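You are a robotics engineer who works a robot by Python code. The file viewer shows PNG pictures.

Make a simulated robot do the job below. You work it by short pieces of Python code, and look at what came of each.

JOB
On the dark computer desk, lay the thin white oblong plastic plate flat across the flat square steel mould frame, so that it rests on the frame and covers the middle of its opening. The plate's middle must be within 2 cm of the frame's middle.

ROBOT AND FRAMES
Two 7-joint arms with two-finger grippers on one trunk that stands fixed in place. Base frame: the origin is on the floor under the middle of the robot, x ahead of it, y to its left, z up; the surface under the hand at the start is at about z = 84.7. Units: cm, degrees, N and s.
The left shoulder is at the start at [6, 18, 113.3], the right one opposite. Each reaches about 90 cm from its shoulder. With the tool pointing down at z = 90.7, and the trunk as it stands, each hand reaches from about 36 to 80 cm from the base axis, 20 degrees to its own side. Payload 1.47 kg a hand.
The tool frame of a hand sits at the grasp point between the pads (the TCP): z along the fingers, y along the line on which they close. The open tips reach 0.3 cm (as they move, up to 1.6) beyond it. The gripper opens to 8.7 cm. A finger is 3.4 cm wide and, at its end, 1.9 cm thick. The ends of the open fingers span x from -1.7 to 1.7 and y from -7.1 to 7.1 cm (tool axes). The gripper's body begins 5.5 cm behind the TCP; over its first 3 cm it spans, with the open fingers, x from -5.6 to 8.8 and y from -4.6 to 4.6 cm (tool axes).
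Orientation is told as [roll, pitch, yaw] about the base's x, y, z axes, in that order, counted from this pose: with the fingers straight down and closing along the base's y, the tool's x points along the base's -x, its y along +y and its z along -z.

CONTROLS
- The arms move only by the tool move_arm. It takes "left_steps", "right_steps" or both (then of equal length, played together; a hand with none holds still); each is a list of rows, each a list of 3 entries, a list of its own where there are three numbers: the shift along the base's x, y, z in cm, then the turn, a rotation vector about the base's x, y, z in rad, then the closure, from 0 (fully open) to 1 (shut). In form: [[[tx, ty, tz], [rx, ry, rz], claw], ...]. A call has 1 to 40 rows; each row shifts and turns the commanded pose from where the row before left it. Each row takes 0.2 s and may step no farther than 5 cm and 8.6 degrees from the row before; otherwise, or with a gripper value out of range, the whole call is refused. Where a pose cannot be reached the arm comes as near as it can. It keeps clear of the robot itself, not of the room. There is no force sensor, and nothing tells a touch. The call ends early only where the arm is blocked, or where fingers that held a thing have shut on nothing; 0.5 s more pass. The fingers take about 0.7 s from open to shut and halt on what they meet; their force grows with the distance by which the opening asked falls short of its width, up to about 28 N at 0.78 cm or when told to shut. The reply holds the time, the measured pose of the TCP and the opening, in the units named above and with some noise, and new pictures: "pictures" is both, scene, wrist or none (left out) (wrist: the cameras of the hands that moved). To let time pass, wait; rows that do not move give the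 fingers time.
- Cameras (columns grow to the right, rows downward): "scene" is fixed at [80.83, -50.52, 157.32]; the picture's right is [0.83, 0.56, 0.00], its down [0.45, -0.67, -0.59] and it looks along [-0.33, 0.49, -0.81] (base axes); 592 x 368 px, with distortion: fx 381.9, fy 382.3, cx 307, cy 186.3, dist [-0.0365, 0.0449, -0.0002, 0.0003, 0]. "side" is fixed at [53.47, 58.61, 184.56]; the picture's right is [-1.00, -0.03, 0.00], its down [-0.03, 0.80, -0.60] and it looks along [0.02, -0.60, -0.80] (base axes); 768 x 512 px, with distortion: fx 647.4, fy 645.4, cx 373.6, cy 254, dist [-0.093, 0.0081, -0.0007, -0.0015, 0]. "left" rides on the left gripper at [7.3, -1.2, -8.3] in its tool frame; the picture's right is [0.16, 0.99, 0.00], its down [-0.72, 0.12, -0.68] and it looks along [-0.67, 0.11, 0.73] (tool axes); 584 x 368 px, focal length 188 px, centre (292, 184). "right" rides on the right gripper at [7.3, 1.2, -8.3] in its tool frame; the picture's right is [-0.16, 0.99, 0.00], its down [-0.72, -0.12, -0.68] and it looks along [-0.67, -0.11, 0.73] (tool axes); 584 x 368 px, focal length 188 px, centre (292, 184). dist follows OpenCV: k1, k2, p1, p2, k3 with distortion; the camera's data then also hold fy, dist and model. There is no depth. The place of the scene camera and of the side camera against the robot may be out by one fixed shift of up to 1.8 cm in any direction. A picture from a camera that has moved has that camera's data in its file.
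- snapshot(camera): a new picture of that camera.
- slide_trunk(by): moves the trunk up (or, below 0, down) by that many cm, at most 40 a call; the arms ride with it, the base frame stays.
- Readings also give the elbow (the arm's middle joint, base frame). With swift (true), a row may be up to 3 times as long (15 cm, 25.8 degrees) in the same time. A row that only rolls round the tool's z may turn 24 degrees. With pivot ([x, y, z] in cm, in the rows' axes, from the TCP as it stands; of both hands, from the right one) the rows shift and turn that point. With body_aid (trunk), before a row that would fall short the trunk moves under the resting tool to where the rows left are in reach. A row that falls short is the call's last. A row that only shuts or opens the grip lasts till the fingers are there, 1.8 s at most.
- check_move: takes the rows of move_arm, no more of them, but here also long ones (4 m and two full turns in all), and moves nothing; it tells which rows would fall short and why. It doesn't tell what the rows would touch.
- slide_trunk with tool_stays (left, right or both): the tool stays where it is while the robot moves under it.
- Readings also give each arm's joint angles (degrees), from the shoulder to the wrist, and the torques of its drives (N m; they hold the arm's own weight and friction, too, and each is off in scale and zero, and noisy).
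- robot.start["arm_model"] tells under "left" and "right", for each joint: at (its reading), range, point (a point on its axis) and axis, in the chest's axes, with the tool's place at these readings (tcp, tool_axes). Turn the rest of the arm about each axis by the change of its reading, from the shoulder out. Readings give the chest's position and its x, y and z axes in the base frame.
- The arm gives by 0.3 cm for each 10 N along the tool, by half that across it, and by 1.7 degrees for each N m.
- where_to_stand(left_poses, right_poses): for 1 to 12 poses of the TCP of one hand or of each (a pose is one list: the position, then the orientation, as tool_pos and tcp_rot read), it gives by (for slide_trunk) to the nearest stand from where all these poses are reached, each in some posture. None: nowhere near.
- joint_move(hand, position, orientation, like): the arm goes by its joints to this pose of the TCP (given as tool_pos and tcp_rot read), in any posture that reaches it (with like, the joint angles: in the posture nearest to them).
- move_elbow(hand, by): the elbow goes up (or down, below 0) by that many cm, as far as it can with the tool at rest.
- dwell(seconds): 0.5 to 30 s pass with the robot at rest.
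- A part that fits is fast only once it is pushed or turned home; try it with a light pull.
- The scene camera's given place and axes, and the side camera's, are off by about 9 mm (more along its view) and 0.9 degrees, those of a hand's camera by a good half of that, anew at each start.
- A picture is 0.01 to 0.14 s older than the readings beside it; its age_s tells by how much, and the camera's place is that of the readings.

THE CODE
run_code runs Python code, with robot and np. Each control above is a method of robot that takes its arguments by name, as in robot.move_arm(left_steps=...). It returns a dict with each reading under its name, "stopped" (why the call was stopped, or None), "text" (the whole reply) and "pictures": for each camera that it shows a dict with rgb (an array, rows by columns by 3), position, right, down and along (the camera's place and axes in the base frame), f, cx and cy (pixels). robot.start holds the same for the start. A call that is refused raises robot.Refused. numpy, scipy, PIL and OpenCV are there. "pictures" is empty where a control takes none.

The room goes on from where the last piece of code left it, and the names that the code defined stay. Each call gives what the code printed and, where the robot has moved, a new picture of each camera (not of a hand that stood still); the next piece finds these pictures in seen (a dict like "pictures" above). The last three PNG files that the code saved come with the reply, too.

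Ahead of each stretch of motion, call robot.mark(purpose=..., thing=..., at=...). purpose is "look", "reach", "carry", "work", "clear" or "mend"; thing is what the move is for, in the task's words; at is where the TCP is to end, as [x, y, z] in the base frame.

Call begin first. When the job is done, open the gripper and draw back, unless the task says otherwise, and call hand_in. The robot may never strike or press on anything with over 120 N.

Request:
begin()

```text
The code runs in /workdir/runs/start0.
clock: 0.0
left_tool_pos: [52.36, 11.3, 113.81]
left_tcp_rot: [0.0, -0.1, -0.1]
left_gripper_width: 8.69
left_joint angles: [-16.2, 23.8, -0.7, 99.7, -21.3, 63.8, 26.3]
left_joint torques: [-5.47, -15.33, 4.33, -7.49, 0.05, 0.05, -0.09]
left_elbow: [23.63, 24.18, 144.59]
right_tool_pos: [49.34, -32.07, 103.88]
right_tcp_rot: [0.0, -0.1, 0.1]
right_gripper_width: 8.67
right_joint angles: [0.5, 21.2, -15.0, 109.4, -19.5, 46.7, -1.2]
right_joint torques: [-6.23, -12.94, 2.42, -9.22, -0.06, 0.26, 0.19]
right_elbow: [22.26, -30.07, 143.45]
trunk travel left (down, up): [-13.2, 9.8]
chest position: [2.99, -0.01, 113.27]
chest axes: [[1.0, -0.0002, 0.0], [0.0002, 1.0, 0.0], [0.0, 0.0, 1.0]]
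at 0 s; pictures: scene, right, left, side
```

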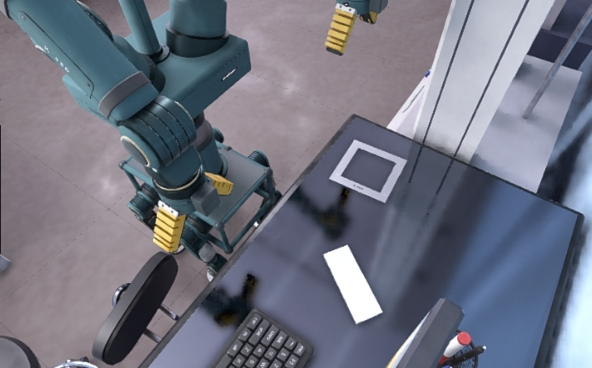

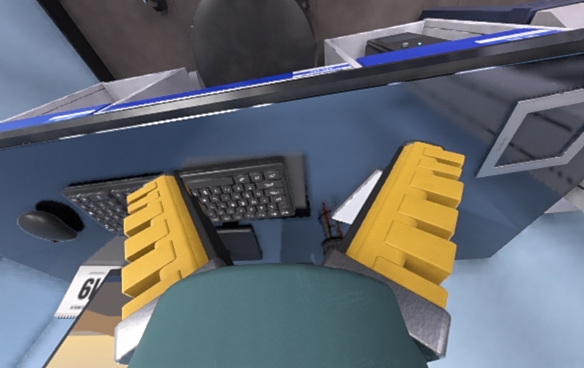

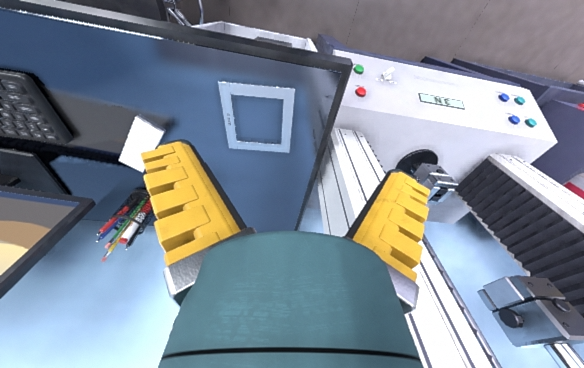

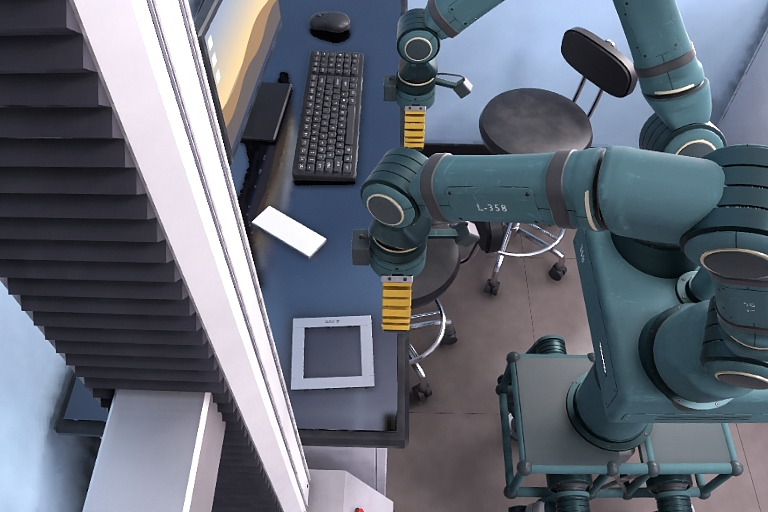

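```python
import cv2
from PIL import Image
S=robot.start
print(S.keys())
for k,p in S['pictures'].items():
    print(k,{a:(b if a!='rgb' else b.shape) for a,b in p.items()})
def crop(p,box,s,name):
    im=Image.fromarray(np.asarray(p['rgb']).astype(np.uint8)).crop(box)
    im=im.resize((im.width*s,im.height*s),Image.BICUBIC); im.save(name)
P0=S['pictures']
crop(P0['scene'],(300,120,440,340),5,'a.png')
crop(P0['side'],(230,185,410,410),5,'b.png')
crop(P0['left'],(100,60,320,190),5,'c.png')
print(S['arm_model'])
```

```text
dict_keys(['stopped', 'text', 'clock', 'left_tool_pos', 'left_tcp_rot', 'left_gripper_width', 'left_joint angles', 'left_joint torques', 'left_elbow', 'right_tool_pos', 'right_tcp_rot', 'right_gripper_width', 'right_joint angles', 'right_joint torques', 'right_elbow', 'trunk travel left (down, up)', 'chest position', 'chest axes', 'pictures', 'arm_model'])
scene {'position': array([ 80.83, -50.52, 157.32]), 'right': array([0.8272, 0.5619, 0.    ]), 'down': array([ 0.4541, -0.6685, -0.589 ]), 'along': array([-0.331 ,  0.4872, -0.8081]), 'f': 381.9, 'cx': 307.0, 'cy': 186.3, 'fy': 382.3, 'dist': array([-0.0365,  0.0449, -0.0002,  0.0003,  0.    ]), 'model': 'radial', 'age_s': 0.112, 'rgb': (368, 592, 3)}
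right {'position': array([ 42.08, -30.86, 112.05]), 'right': array([1.571e-01, 9.876e-01, 8.000e-04]), 'down': array([ 0.723 , -0.1156,  0.681 ]), 'along': array([ 0.6727, -0.1064, -0.7322]), 'f': 187.9, 'cx': 292.0, 'cy': 184.0, 'age_s': 0.024, 'rgb': (368, 584, 3)}
left {'position': array([ 45.18,  10.17, 122.37]), 'right': array([-0.1582,  0.9874,  0.0014]), 'down': array([0.7229, 0.1149, 0.6812]), 'along': array([ 0.6725,  0.1087, -0.7321]), 'f': 187.9, 'cx': 292.0, 'cy': 184.0, 'age_s': 0.018, 'rgb': (368, 584, 3)}
side {'position': array([ 53.47,  58.61, 184.56]), 'right': array([-0.9994, -0.0334,  0.    ]), 'down': array([-0.0267,  0.7996, -0.6   ]), 'along': array([ 0.02  , -0.5997, -0.8   ]), 'f': 647.4, 'cx': 373.6, 'cy': 254.0, 'fy': 645.4, 'dist': array([-0.093 ,  0.0081, -0.0007, -0.0015,  0.    ]), 'model': 'radial', 'age_s': 0.077, 'rgb': (512, 768, 3)}
{'left': {'at': [-16.2, 23.8, -0.66, 99.66, -21.31, 63.77, 26.29], 'range': [[-129.0, 129.0], [-84.0, 118.0], [-147.0, 147.0], [2.0, 147.0], [-164.0, 164.0], [-115.0, 115.0], [-172.0, 172.0]], 'point': [[3.0, 12.29, -15.56], [3.0, 17.97, 0.0], [7.23, 20.24, 9.81], [20.42, 24.16, 31.58], [31.05, 20.42, 29.97], [49.43, 11.34, 19.87], [49.43, 11.34, 12.87]], 'axis': [[0.0, 0.3429, 0.9394], [0.279, 0.9021, -0.3293], [-0.3876, -0.208, -0.8981], [0.2688, 0.9064, -0.3259], [-0.8042, 0.3974, 0.442], [0.4431, 0.8965, 0.0001], [0.0, -0.0001, 1.0]], 'slides': [False, False, False, False, False, False, False], 'tcp': [49.43, 11.34, 0.63], 'tool_axes': [[-1.0, 0.0002, 0.0], [0.0002, 1.0, 0.0001], [0.0, 0.0001, -1.0]]}, 'right': {'at': [0.47, 21.19, -14.99, 109.35, -19.47, 46.73, -1.24], 'range': [[-129.0, 129.0], [-84.0, 118.0], [-147.0, 147.0], [2.0, 147.0], [-164.0, 164.0], [-115.0, 115.0], [-172.0, 172.0]], 'point':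 [[3.0, -12.29, -15.56], [3.0, -17.97, 0.0], [6.95, -21.49, 9.55], [19.53, -30.2, 30.27], [29.75, -31.67, 25.48], [46.38, -32.04, 9.82], [46.38, -32.04, 2.82]], 'axis': [[0.0, 0.3429, -0.9394], [0.0082, 0.9393, 0.3429], [0.3615, -0.3225, 0.8748], [0.2491, 0.9376, 0.2427], [0.7279, -0.0159, -0.6855], [0.0219, 0.9998, 0.0], [0.0, 0.0, -1.0]], 'slides': [False, False, False, False, False, False, False], 'tcp': [46.39, -32.04, -9.43], 'tool_axes': [[-1.0, 0.0002, 0.0], [0.0002, 1.0, 0.0], [0.0, 0.0, -1.0]]}}
at 0 s; pictures: a.png, b.png, c.png
```

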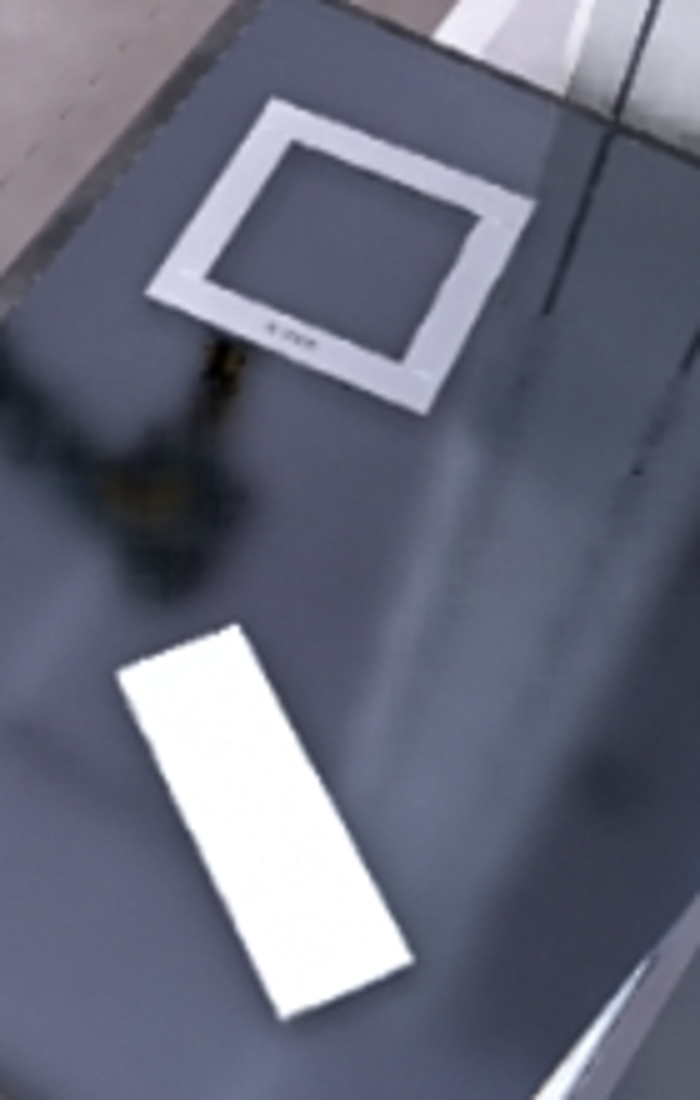

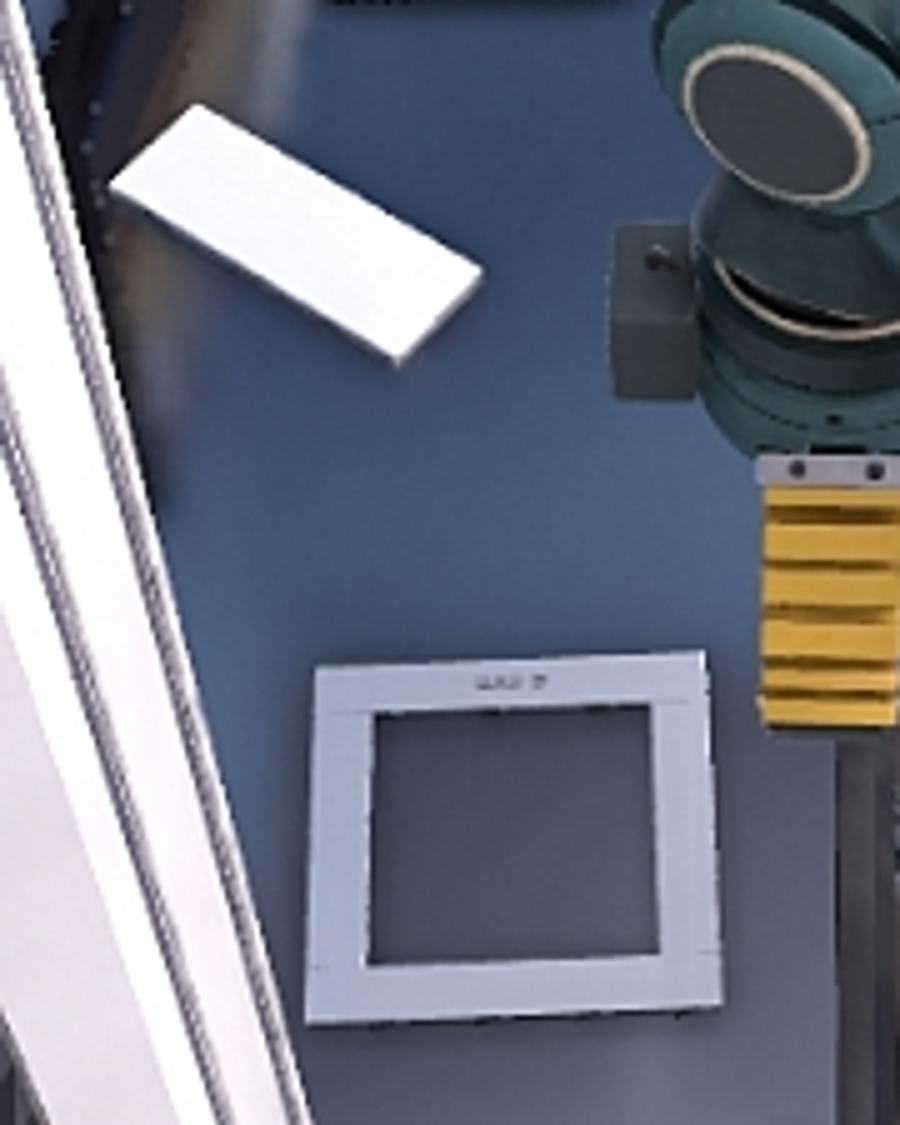

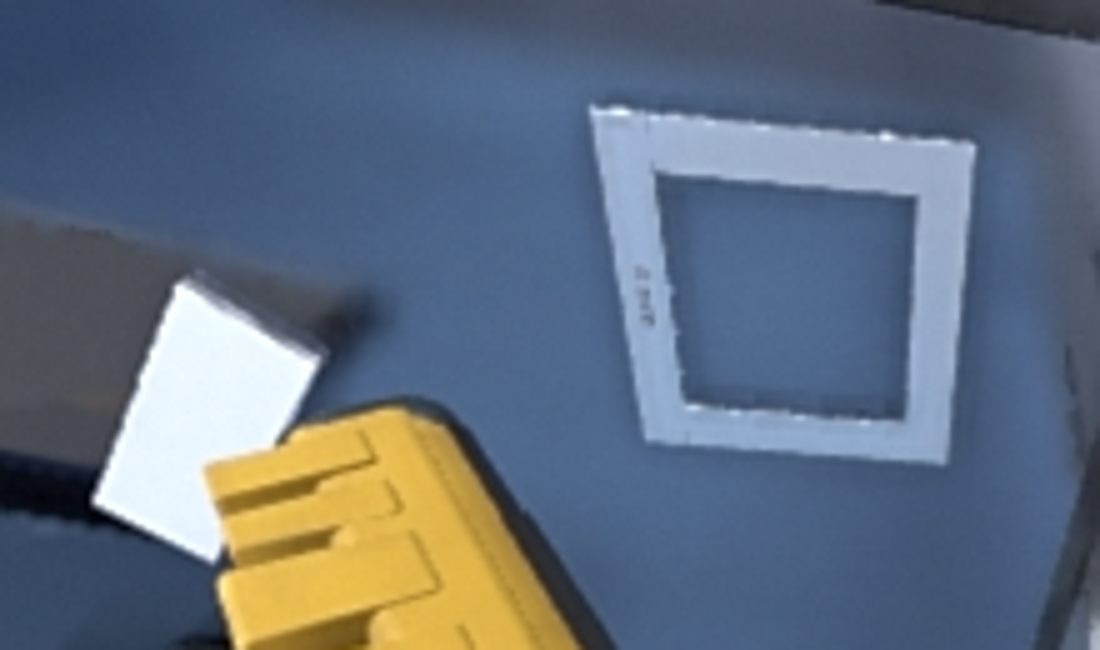

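```python
def ray(p,uv):
    K=np.array([[p['f'],0,p['cx']],[0,p.get('fy',p['f']),p['cy']],[0,0,1.]])
    d=np.array(p.get('dist',np.zeros(5)),float)
    n=cv2.undistortPoints(np.array([[uv]],float),K,d)[0,0]
    v=n[0]*np.array(p['right'])+n[1]*np.array(p['down'])+np.array(p['along'])
    return np.array(p['position'],float),v/np.linalg.norm(v)
def onz(p,uv,z):
    o,v=ray(p,uv); return o+v*(z-o[2])/v[2]
def proj(p,X):
    X=np.atleast_2d(X)-p['position']
    R=np.array([p['right'],p['down'],p['along']])
    K=np.array([[p['f'],0,p['cx']],[0,p.get('fy',p['f']),p['cy']],[0,0,1.]])
    return cv2.projectPoints((X@R.T),np.zeros(3),np.zeros(3),K,np.array(p.get('dist',np.zeros(5)),float))[0][:,0]
def tri(obs):
    A=np.zeros((3,3));b=np.zeros(3);rs=[ray(p,uv) for p,uv in obs]
    for o,v in rs:
        M=np.eye(3)-np.outer(v,v);A+=M;b+=M@o
    X=np.linalg.solve(A,b)
    return X,[round(np.linalg.norm(np.cross(X-o,v)),2) for o,v in rs]
def un(box,s,pts): return [np.array([box[0]+(x+.5)/s-.5,box[1]+(y+.5)/s-.5]) for x,y in pts]
# frame corners order: (-x,-y),(-x,+y),(+x,+y),(+x,-y)
fs=un((300,120),5,[(146,292),(273,96),(537,203),(427,414)])
fd=un((230,185),5,[(706,651),(723,1004),(305,1023),(316,667)])
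fl=un((100,60),5,[(591,105),(976,144),(946,464),(646,440)])
ps=un((300,120),5,[(116,673),(238,624),(414,961),(283,1020)])
pd=un((230,185),5,[(484,269),(398,359),(109,184),(198,103)])
pl=un((100,60),5,[(178,283),(323,359),(215,562),(92,500)])
np.set_printoptions(precision=2,suppress=True)
for nm,(a,b,c) in dict(frame=(fs,fd,fl),plate=(ps,pd,pl)).items():
    for i in range(4):
        print(nm,i,tri([(P0['scene'],a[i]),(P0['side'],b[i])]),tri([(P0['scene'],a[i]),(P0['side'],b[i]),(P0['left'],c[i])]))
    for cam,q in (('scene',a),('side',b),('left',c)):
        Q=np.array([onz(P0[cam],u,85.2) for u in q]);print(cam,Q[:,:2].tolist().__repr__()[:0],Q[:,:2].ravel(),Q.mean(0),np.linalg.norm(Q-np.roll(Q,-1,0),axis=1))
crop(P0['right'],(300,80,584,260),4,'a.png')
crop(P0['scene'],(200,200,592,368),3,'b.png')
crop(P0['left'],(0,100,240,300),4,'c.png')
```

```text
frame 0 (array([55.2 , -2.25, 85.63]), [np.float64(0.84), np.float64(0.84)]) (array([55.57, -1.84, 85.8 ]), [np.float64(1.33), np.float64(0.41), np.float64(0.98)])
frame 1 (array([54.06, 11.72, 86.03]), [np.float64(0.9), np.float64(0.9)]) (array([54.46, 11.92, 86.46]), [np.float64(1.34), np.float64(0.53), np.float64(0.85)])
frame 2 (array([68.02, 12.98, 85.89]), [np.float64(0.71), np.float64(0.71)]) (array([68.21, 13.05, 86.29]), [np.float64(0.97), np.float64(0.51), np.float64(0.51)])
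frame 3 (array([69.2 , -0.95, 85.63]), [np.float64(0.67), np.float64(0.67)]) (array([69.39, -0.64, 85.86]), [np.float64(1.0), np.float64(0.42), np.float64(0.65)])
scene  [54.2  -2.12 52.85 12.28 67.21 13.39 68.48 -0.83] [60.68  5.68 85.2 ] [14.45 14.41 14.27 14.33]
side  [56.   -2.19 54.93 11.63 68.82 12.82 69.92 -1.04] [62.42  5.31 85.2 ] [13.86 13.94 13.9  13.97]
left  [56.5  -1.39 55.6  12.41 69.48 13.36 70.36 -0.39] [62.98  6.   85.2 ] [13.83 13.92 13.78 13.9 ]
plate 0 (array([ 64.56, -19.49,  85.41]), [np.float64(0.76), np.float64(0.76)]) (array([ 64.94, -19.08,  85.46]), [np.float64(1.27), np.float64(0.34), np.float64(1.03)])
plate 1 (array([ 67.54, -14.82,  85.58]), [np.float64(0.69), np.float64(0.69)]) (array([ 67.78, -14.37,  85.48]), [np.float64(1.09), np.float64(0.48), np.float64(0.89)])
plate 2 (array([ 80.1 , -23.22,  85.32]), [np.float64(0.52), np.float64(0.52)]) (array([ 80.35, -22.86,  85.43]), [np.float64(0.91), np.float64(0.25), np.float64(0.79)])
plate 3 (array([ 77.11, -27.83,  85.11]), [np.float64(0.56), np.float64(0.56)]) (array([ 77.39, -27.49,  85.19]), [np.float64(0.95), np.float64(0.25), np.float64(0.8)])
scene  [ 63.77 -19.58  66.79 -14.8   79.59 -23.31  76.58 -28.  ] [ 71.68 -21.42  85.2 ] [ 5.66 15.37  5.57 15.33]
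side  [ 65.3  -19.39  68.25 -14.88  80.64 -23.22  77.64 -27.63] [ 72.96 -21.28  85.2 ] [ 5.38 14.94  5.33 14.84]
left  [ 65.82 -18.56  68.43 -13.77  81.17 -22.55  77.98 -26.94] [ 73.35 -20.46  85.2 ] [ 5.45 15.47  5.43 14.77]
at 0 s; pictures: a.png, b.png, c.png
```

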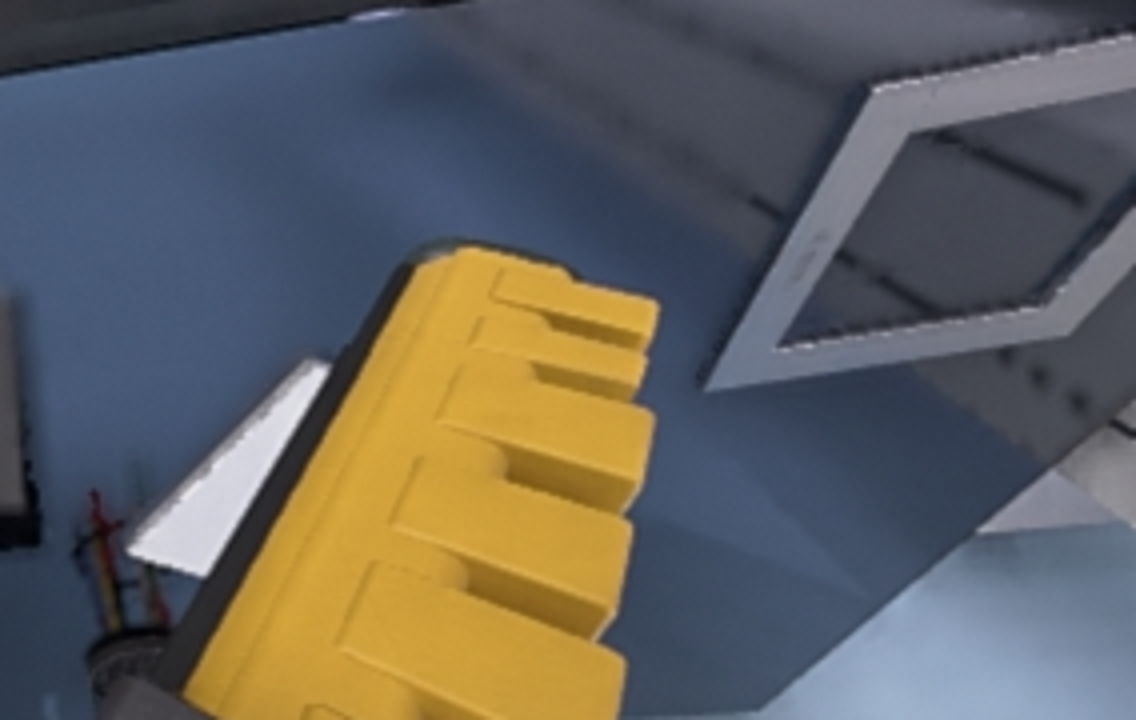

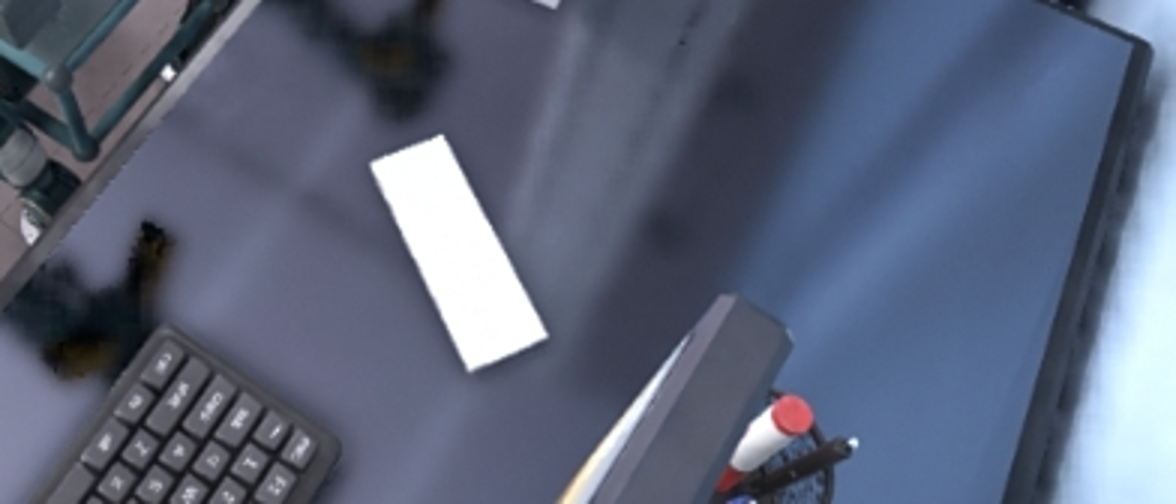

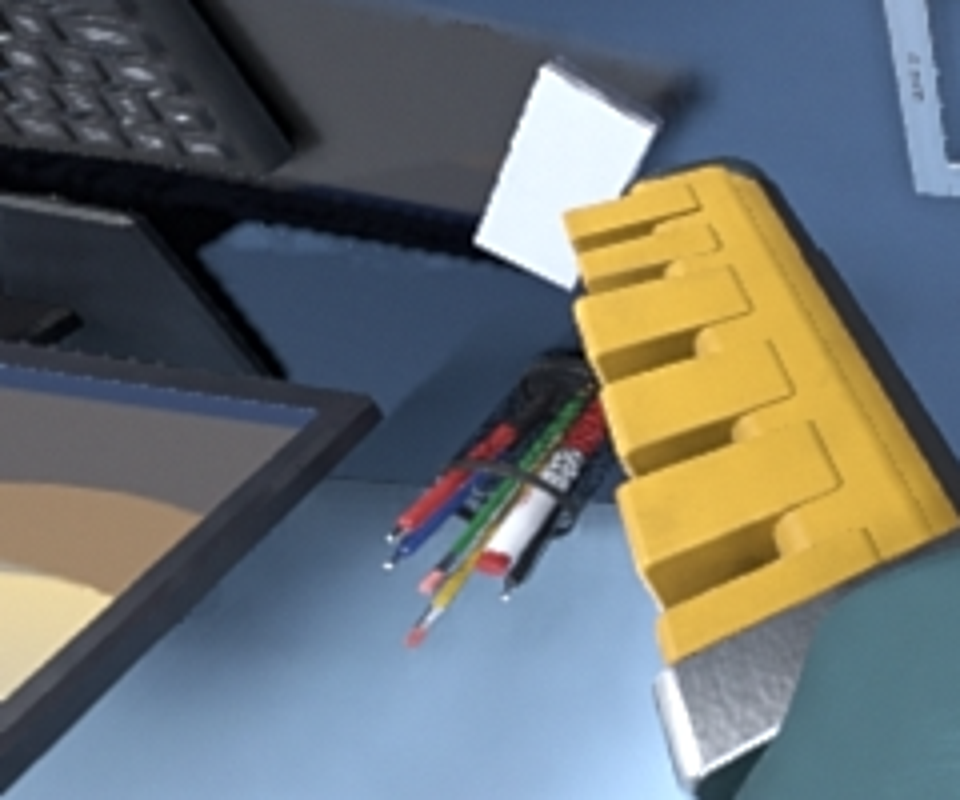

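```python
from scipy.spatial.transform import Rotation as Ro
R0=np.diag([-1.,1,-1])
def Rtool(rot): return Ro.from_euler('xyz',rot,degrees=True).as_matrix()@R0
def profile(p,pos,rot,xpl,name,sc=60):
    ys=np.arange(-9,9,1/sc); zs=np.arange(-7,3,1/sc)
    Y,Z=np.meshgrid(ys,zs)
    X=np.stack([np.full(Y.size,xpl),Y.ravel(),Z.ravel()],1)@Rtool(rot).T+np.array(pos)
    Rm=np.array([p['right'],p['down'],p['along']]);C=(X-p['position'])@Rm.T
    uv=np.stack([C[:,0]/C[:,2]*p['f']+p['cx'],C[:,1]/C[:,2]*p['f']+p['cy']],1).reshape(Y.shape+(2,)).astype(np.float32)
    im=cv2.remap(np.asarray(p['rgb']).astype(np.uint8),uv[...,0],uv[...,1],cv2.INTER_CUBIC)
    for y in range(-9,9):
        cv2.line(im,(int((y+9)*sc),0),(int((y+9)*sc),im.shape[0]),(255,255,255) if y==0 else (120,120,120),1);cv2.putText(im,str(y),(int((y+9)*sc)+2,12),0,.45,(255,0,0))
    for z in range(-7,3):
        cv2.line(im,(0,int((z+7)*sc)),(im.shape[1],int((z+7)*sc)),(255,255,255) if z==0 else (120,120,120),1);cv2.putText(im,str(z),(2,int((z+7)*sc)-2),0,.45,(255,0,0))
    Image.fromarray(im).save(name)
profile(P0['right'],S['right_tool_pos'],S['right_tcp_rot'],1.7,'a.png')
crop(P0['scene'],(120,140,260,270),7,'b.png')
crop(P0['side'],(170,0,490,230),4,'c.png')
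print('monitor bottom corner',tri([(P0['left'],(93,199)),(P0['side'],(231,160))]))
print('monitor top', [onz(P0['scene'],(441,298),z) for z in (115,120,125,130,135)])
print(robot.where_to_stand(right_poses=[[73,-21,85.8,0,0,-34],[73,-21,93,0,0,-34],[62.7,5.8,86,0,0,4.5],[62.7,5.8,93,0,0,4.5]])['text'])
print(robot.where_to_stand(left_poses=[[73,-21,85.8,0,0,-34],[62.7,5.8,86,0,0,4.5]])['text'])
r=robot.check_move(right_steps=[[[23.6,11,-11],[0,0,np.radians(-34)],.2],[[0,0,-7],[0,0,0],.2],[[0,0,5],[0,0,0],.4],[[-10.3,26.8,0],[0,0,np.radians(38.5)],.4],[[0,0,-5],[0,0,0],.4]])
print(r)
```

```text
monitor bottom corner (array([ 85.25, -32.07,  92.4 ]), [np.float64(0.82), np.float64(0.82)])
monitor top [array([ 84.9 , -29.43, 115.  ]), array([ 84.42, -31.92, 120.  ]), array([ 83.94, -34.41, 125.  ]), array([ 83.45, -36.9 , 130.  ]), array([ 82.97, -39.4 , 135.  ])]
by: None
by: None
{'stopped': None, 'text': 'every row is in reach', 'every row is in reach': '', 'pictures': {}}
at 0 s; pictures: scene, side, a.png, b.png, c.png
```

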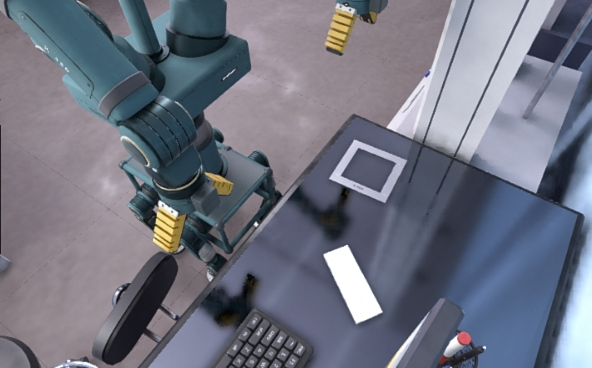

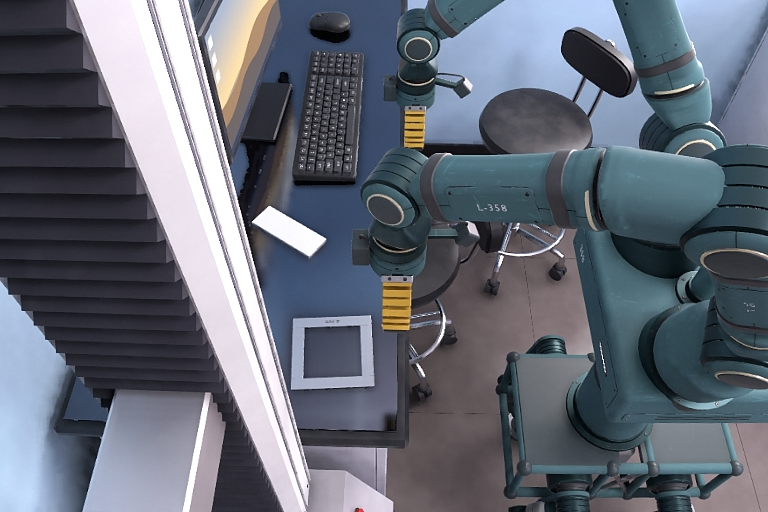

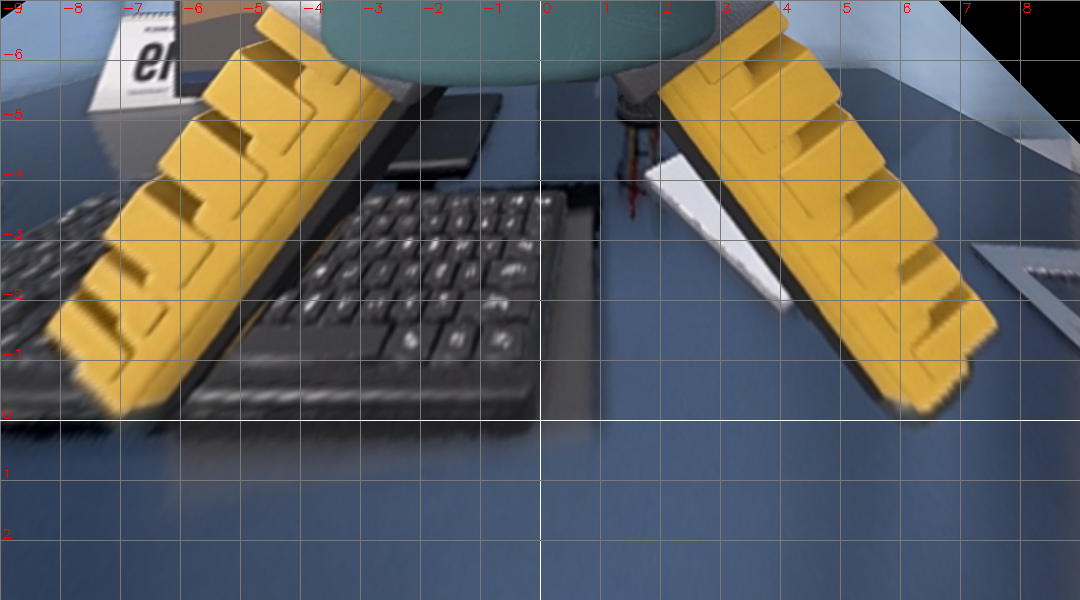

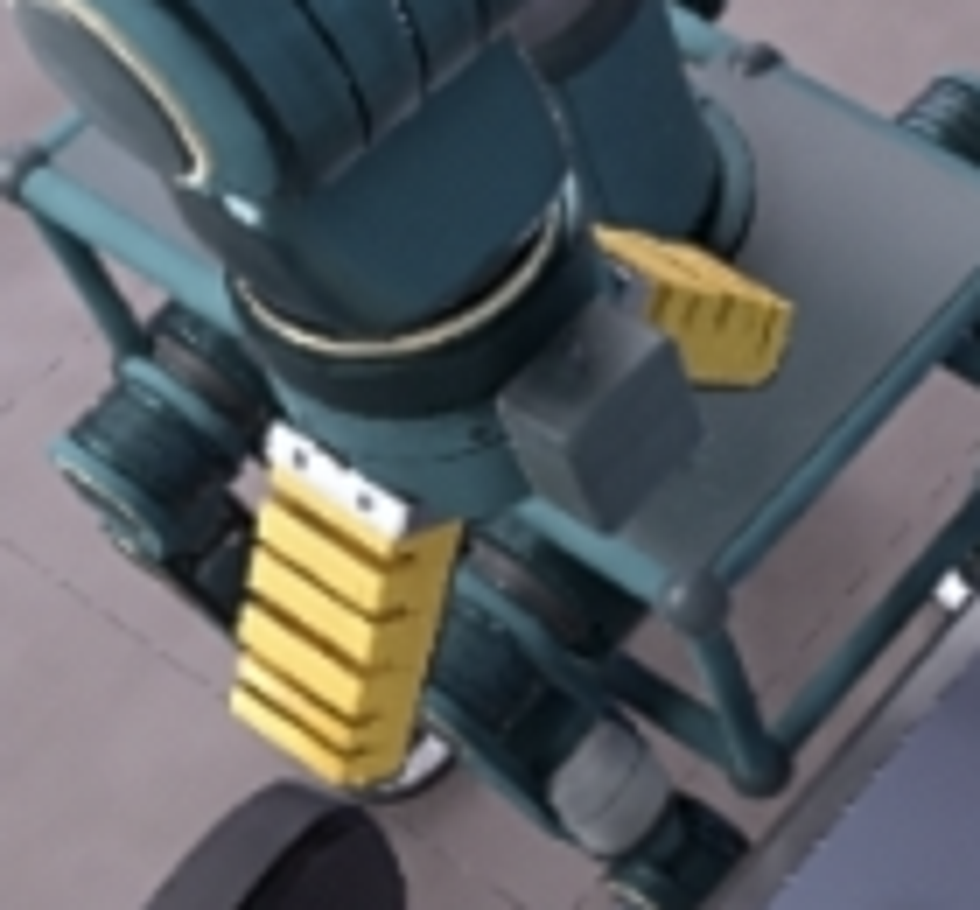

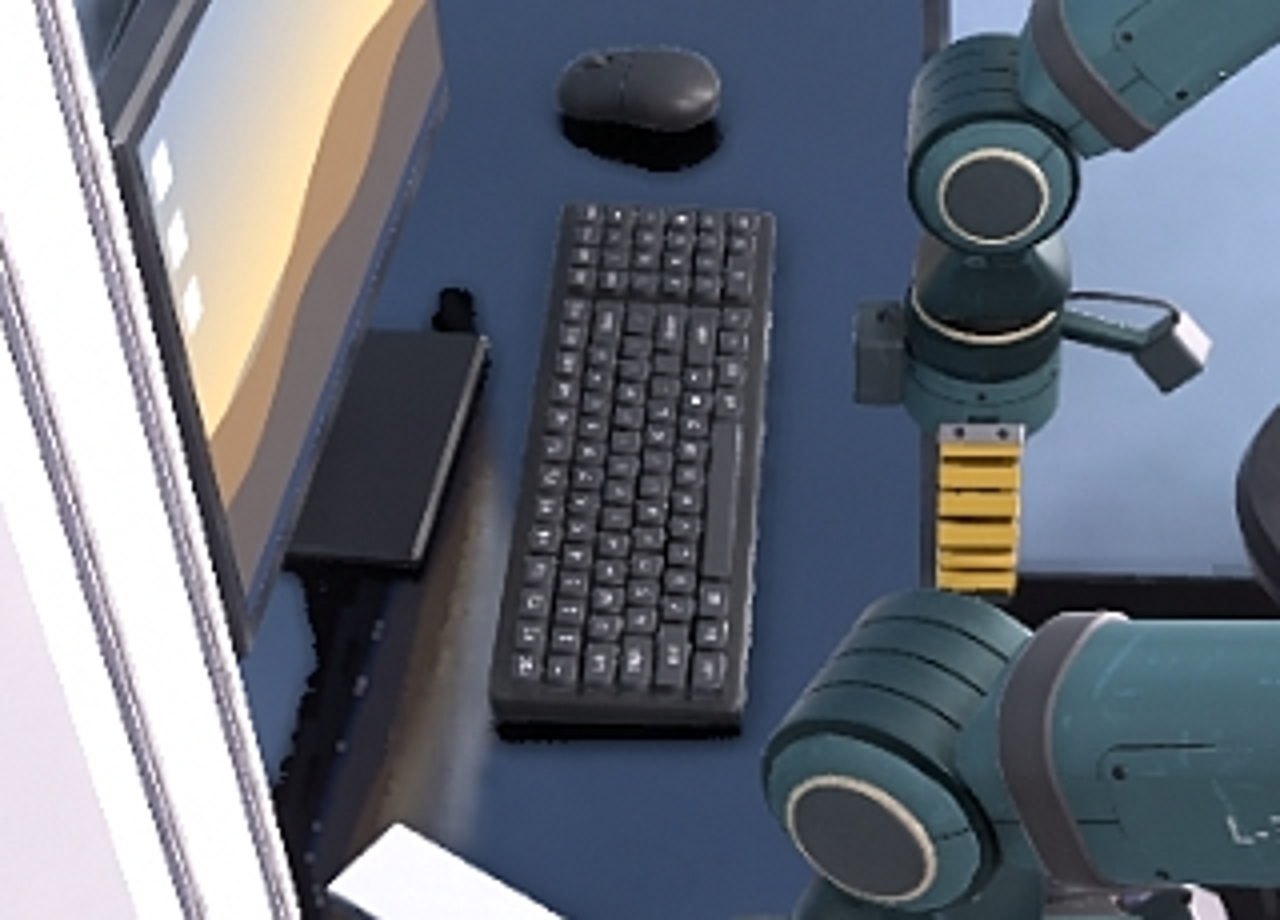

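```python
for ps_ in ([73,-21,86.2,0,0,-34],[73,-21,93,0,0,-34],[72,-20.3,86.2,0,0,-34],[71,-19.7,86.2,0,0,-34],[69,-18.5,86.2,0,0,-34],[62.7,5.8,86.5,0,0,4.5],[62.7,5.8,93,0,0,4.5],[62.7,-5,90,0,0,4.5]):
    print(ps_,robot.where_to_stand(right_poses=[ps_])['text'])
for dx in (23.6,25,26,27,28):
    print(dx,robot.check_move(right_steps=[[[dx,11,-11],[0,0,np.radians(-34)],.2],[[0,0,-7],[0,0,0],.2]])['text'])
print(robot.check_move(left_steps=[[[-4,12,0],[0,0,0],0]])['text'])
# machine next to the desk
print('red button',tri([(P0['left'],(361,92)),(P0['side'],(359,510))]))
print('desk corner',tri([(P0['left'],(351,62)),(P0['side'],(408,444)),(P0['scene'],(353,114))]))
```

```text
[73, -21, 86.2, 0, 0, -34] by: None
[73, -21, 93, 0, 0, -34] by: None
[72, -20.3, 86.2, 0, 0, -34] by: 0.0
[71, -19.7, 86.2, 0, 0, -34] by: 0.0
[69, -18.5, 86.2, 0, 0, -34] by: 0.0
[62.7, 5.8, 86.5, 0, 0, 4.5] by: 0.0
[62.7, 5.8, 93, 0, 0, 4.5] by: 0.0
[62.7, -5, 90, 0, 0, 4.5] by: 0.0
23.6 every row is in reach
25 every row is in reach
26 every row is in reach
27 right hand would fall short: row 2 (row 2: the arm is stretched; short by 2.4 cm and 0.0 degrees; the last pose is in reach with the trunk moved by -5.0 cm; with body_aid the robot looks for a place from which the rows are in reach)
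28 right hand would fall short: row 1, 2 (row 1: the arm is stretched; short by 1.2 cm and 1.0 degrees; no clear posture reaches the last pose from here; it does with the tool turned by [6.0, -29.0, 0.0] degrees about the base axes; with body_aid the robot looks for a place from which the rows are in reach)
every row is in reach
red button (array([56.96, 29.14, 73.75]), [np.float64(0.11), np.float64(0.11)])
desk corner (array([49.03, 21.  , 84.82]), [np.float64(1.06), np.float64(0.51), np.float64(1.35)])
at 0 s; pictures: scene, side
```

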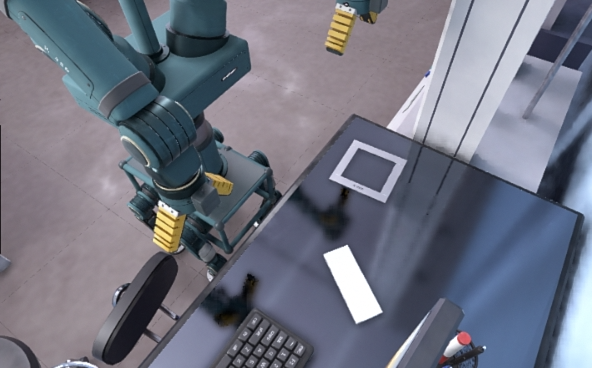

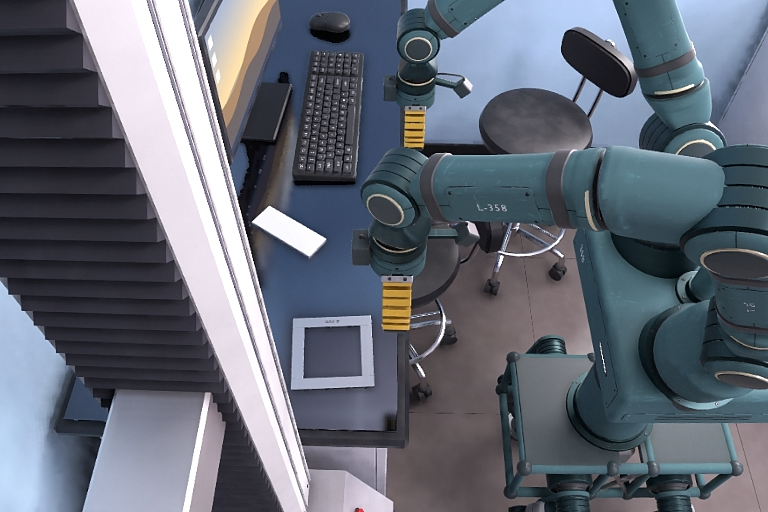

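```python
def ease(n):
    t=np.linspace(0,1,n+1); return t*t*(3-2*t)
def rows(d,yaw,c0,c1,n):
    s=ease(n); ds=np.diff(s)
    return [[(np.array(d,float)*k).tolist(),[0,0,float(np.radians(yaw)*k)],float(c0+(c1-c0)*u)] for k,u in zip(ds,s[1:])]
robot.mark(purpose='clear',thing='steel mould frame',at=[48.4,23.3,113.8])
rL=robot.move_arm(left_steps=rows([-4,12,0],0,0,0,5),pictures='wrist')
print(rL['text'])
cmd=np.array(S['right_tool_pos']); hov=np.array([71.8,-20.2,92.0]); cyaw=-34.
n=11; s=ease(n); d=hov-cmd
pts=np.stack([cmd[0]+d[0]*s,cmd[1]+d[1]*s,cmd[2]+d[2]*s**1.6],1)
st=[[(pts[i+1]-pts[i]).tolist(),[0,0,float(np.radians(cyaw)*(s[i+1]-s[i]))],float(.33*min(1,(i+1)/6))] for i in range(n)]
robot.mark(purpose='reach',thing='white plastic plate',at=hov.tolist())
r1=robot.move_arm(right_steps=st,pictures='both'); cmd=hov.copy()
print(r1['text'])
profile(r1['pictures']['right'],r1['right_tool_pos'],r1['right_tcp_rot'],1.7,'a.png')
crop(r1['pictures']['right'],(130,60,450,320),4,'b.png')
```

```text
clock: 1.6
left_tool_pos: [48.51, 23.46, 113.89]
left_tcp_rot: [0.0, -0.1, -0.1]
left_gripper_width: 8.69
left_joint angles: [-6.5, 12.9, -4.8, 108.2, -21.7, 61.5, 12.7]
left_joint torques: [-4.82, -12.06, 4.49, -7.87, 0.01, 0.06, -0.03]
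left_elbow: [17.43, 29.1, 145.88]
right_tool_pos: [49.34, -32.06, 103.87]
right_tcp_rot: [0.0, -0.1, 0.1]
right_gripper_width: 8.67
right_joint angles: [0.5, 21.2, -15.0, 109.4, -19.5, 46.7, -1.2]
right_joint torques: [-6.5, -13.12, 2.3, -9.19, -0.07, 0.27, 0.2]
right_elbow: [22.26, -30.07, 143.45]
left joints allow a turn about the tool's z of: [190.0, -240.0]
trunk travel left (down, up): [-13.2, 9.8]
chest position: [2.99, -0.02, 113.27]
chest axes: [[1.0, 0.0001, 0.0], [-0.0001, 1.0, 0.0001], [0.0, -0.0001, 1.0]]
clock: 4.2
left_tool_pos: [48.53, 23.41, 113.91]
left_tcp_rot: [0.0, -0.1, -0.1]
left_gripper_width: 8.69
left_joint angles: [-6.6, 12.9, -4.8, 108.1, -21.7, 61.5, 12.7]
left_joint torques: [-4.83, -12.86, 4.05, -7.4, 0.08, -0.05, -0.04]
left_elbow: [17.43, 29.1, 145.88]
right_tool_pos: [71.84, -20.31, 92.0]
right_tcp_rot: [-0.2, -0.1, -33.9]
right_gripper_width: 6.01
right_joint angles: [-4.7, 66.2, -16.4, 53.7, -6.1, 60.4, 35.0]
right_joint torques: [-10.95, -22.13, 0.43, -10.72, -0.09, 0.19, 0.12]
right_elbow: [40.41, -20.31, 124.68]
right joints allow a turn about the tool's z of: [160.0, -220.0]
trunk travel left (down, up): [-13.2, 9.8]
chest position: [2.99, -0.02, 113.27]
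chest axes: [[1.0, 0.0, 0.0001], [0.0, 1.0, 0.0001], [-0.0001, -0.0001, 1.0]]
at 4 s; pictures: scene, right, left, side, a.png, b.png
```

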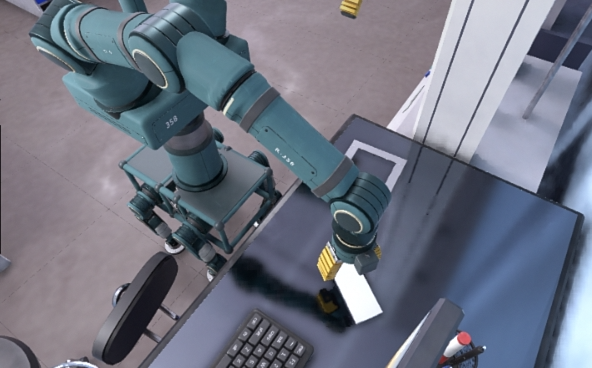

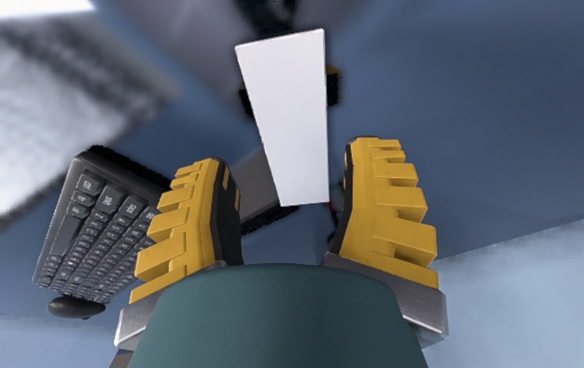

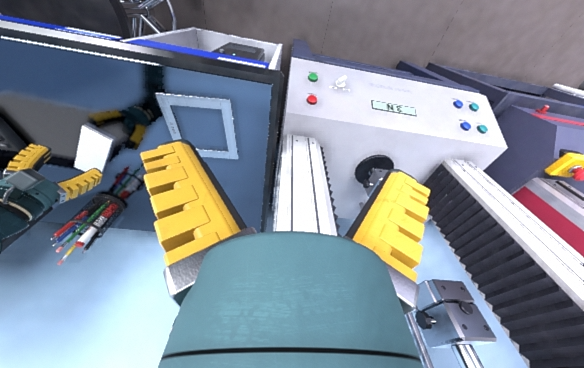

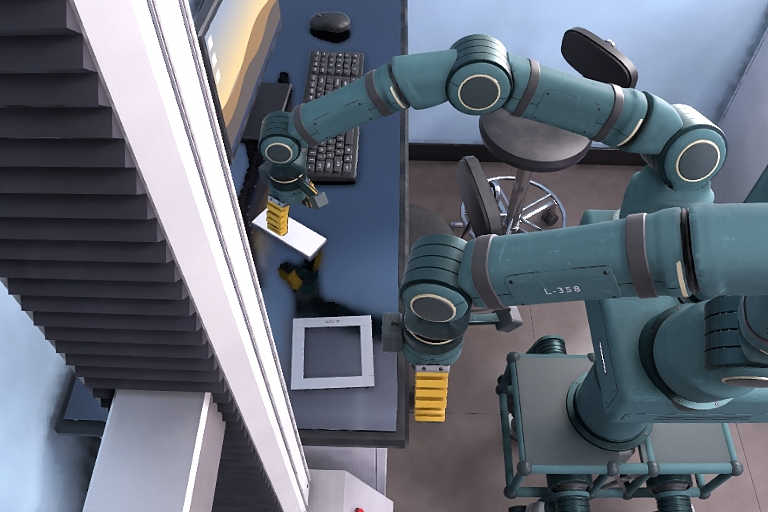

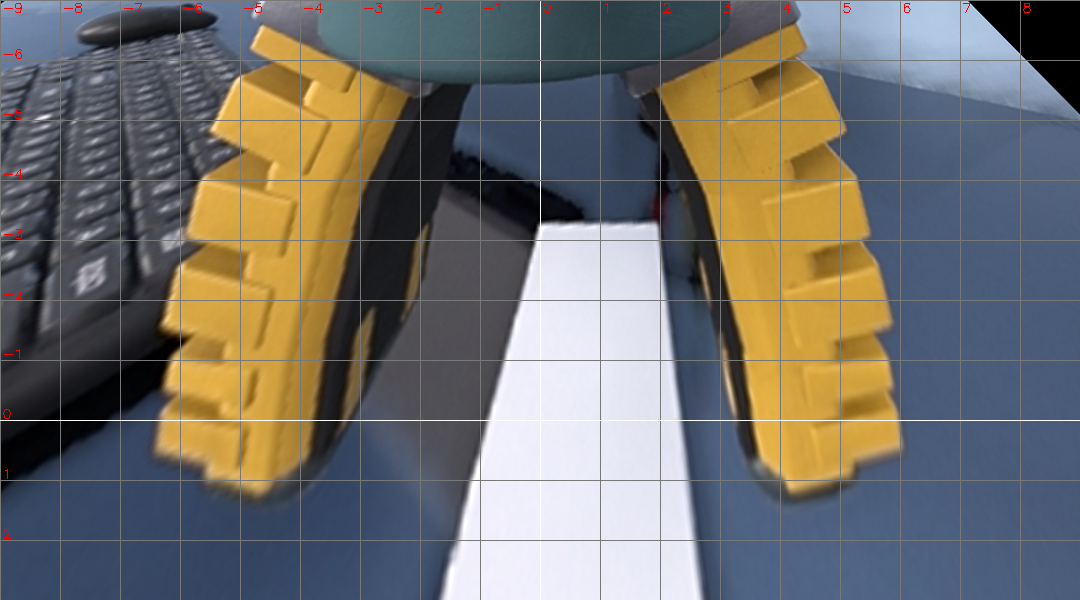

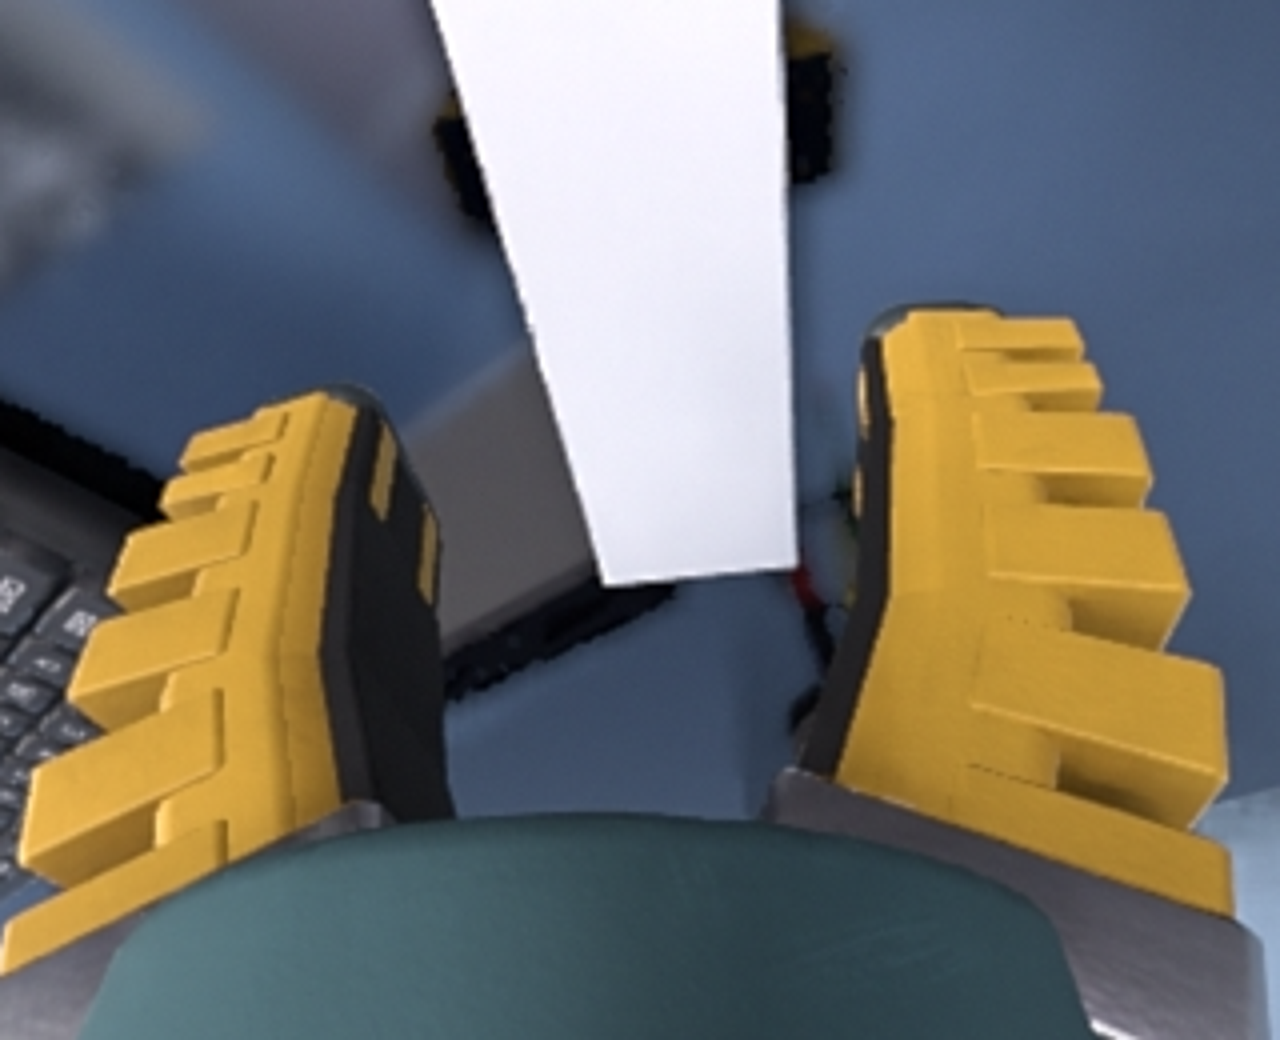

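```python
from scipy.ndimage import map_coordinates, gaussian_filter
from scipy.optimize import least_squares
def refine(p,c,w=2.5,rng=None):
    g=gaussian_filter(np.asarray(p['rgb']).astype(float).mean(2),.6)
    c=[np.array(x,float) for x in c]; cen=np.mean(c,0); L=[]
    for i in range(4):
        a,b=c[i],c[(i+1)%4]; t=(b-a)/np.linalg.norm(b-a); nrm=np.array([-t[1],t[0]])
        if nrm@(a-cen)<0: nrm=-nrm
        lo,hi=(.12,.88) if rng is None else rng[i]
        Q=[]
        for u in np.linspace(lo,hi,25):
            q=a+(b-a)*u; ss=np.linspace(-w,w,51)
            v=map_coordinates(g,[q[1]+ss*nrm[1],q[0]+ss*nrm[0]],order=3); dv=-np.gradient(v)
            Q.append(q+nrm*ss[np.argmax(dv)])
        vx,vy,x0,y0=cv2.fitLine(np.array(Q,np.float32),cv2.DIST_L1,0,.01,.01).ravel()
        L.append(np.cross([x0,y0,1],[x0+vx,y0+vy,1]))
    out=[]
    for i in range(4):
        x=np.cross(L[i-1],L[i]); out.append(x[:2]/x[2])
    return np.array(out)
pr=r1['pictures']['right']; pl2=rL['pictures']['left']
c_r=refine(pr,[(235,46),(324,29),(329,202),(281,206)])
print(c_r)
Rt=Rtool(r1['right_tcp_rot']);tp=np.array(r1['right_tool_pos'])
for z in (84.9,85.2,85.5):
    Q=np.array([onz(pr,u,z) for u in c_r]);e=(Q[2]-Q[1]+Q[3]-Q[0])
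    print(z,Q.mean(0),np.linalg.norm(Q-np.roll(Q,-1,0),axis=1),np.degrees(np.arctan2(e[1],e[0])),(Q.mean(0)-tp)@Rt)
crop(pl2,(60,80,260,190),6,'a.png')
crop(P0['right'],(320,155,400,235),12,'b.png')
crop(P0['side'],(245,200,335,265),12,'c.png')
```

```text
[[232.95  45.2 ]
 [323.91  27.38]
 [328.51 201.07]
 [281.08 206.18]]
84.9 [ 73.55 -21.27  84.9 ] [ 6.   16.55  5.93 16.63] -34.28144338112195 [-1.94  0.19  7.1 ]
85.2 [ 73.41 -21.14  85.2 ] [ 5.88 16.23  5.81 16.31] -34.28144338112197 [-1.76  0.21  6.8 ]
85.5 [ 73.27 -21.02  85.5 ] [ 5.77 15.9   5.7  15.98] -34.281443381121946 [-1.58  0.23  6.5 ]
at 4 s; pictures: a.png, b.png, c.png
```

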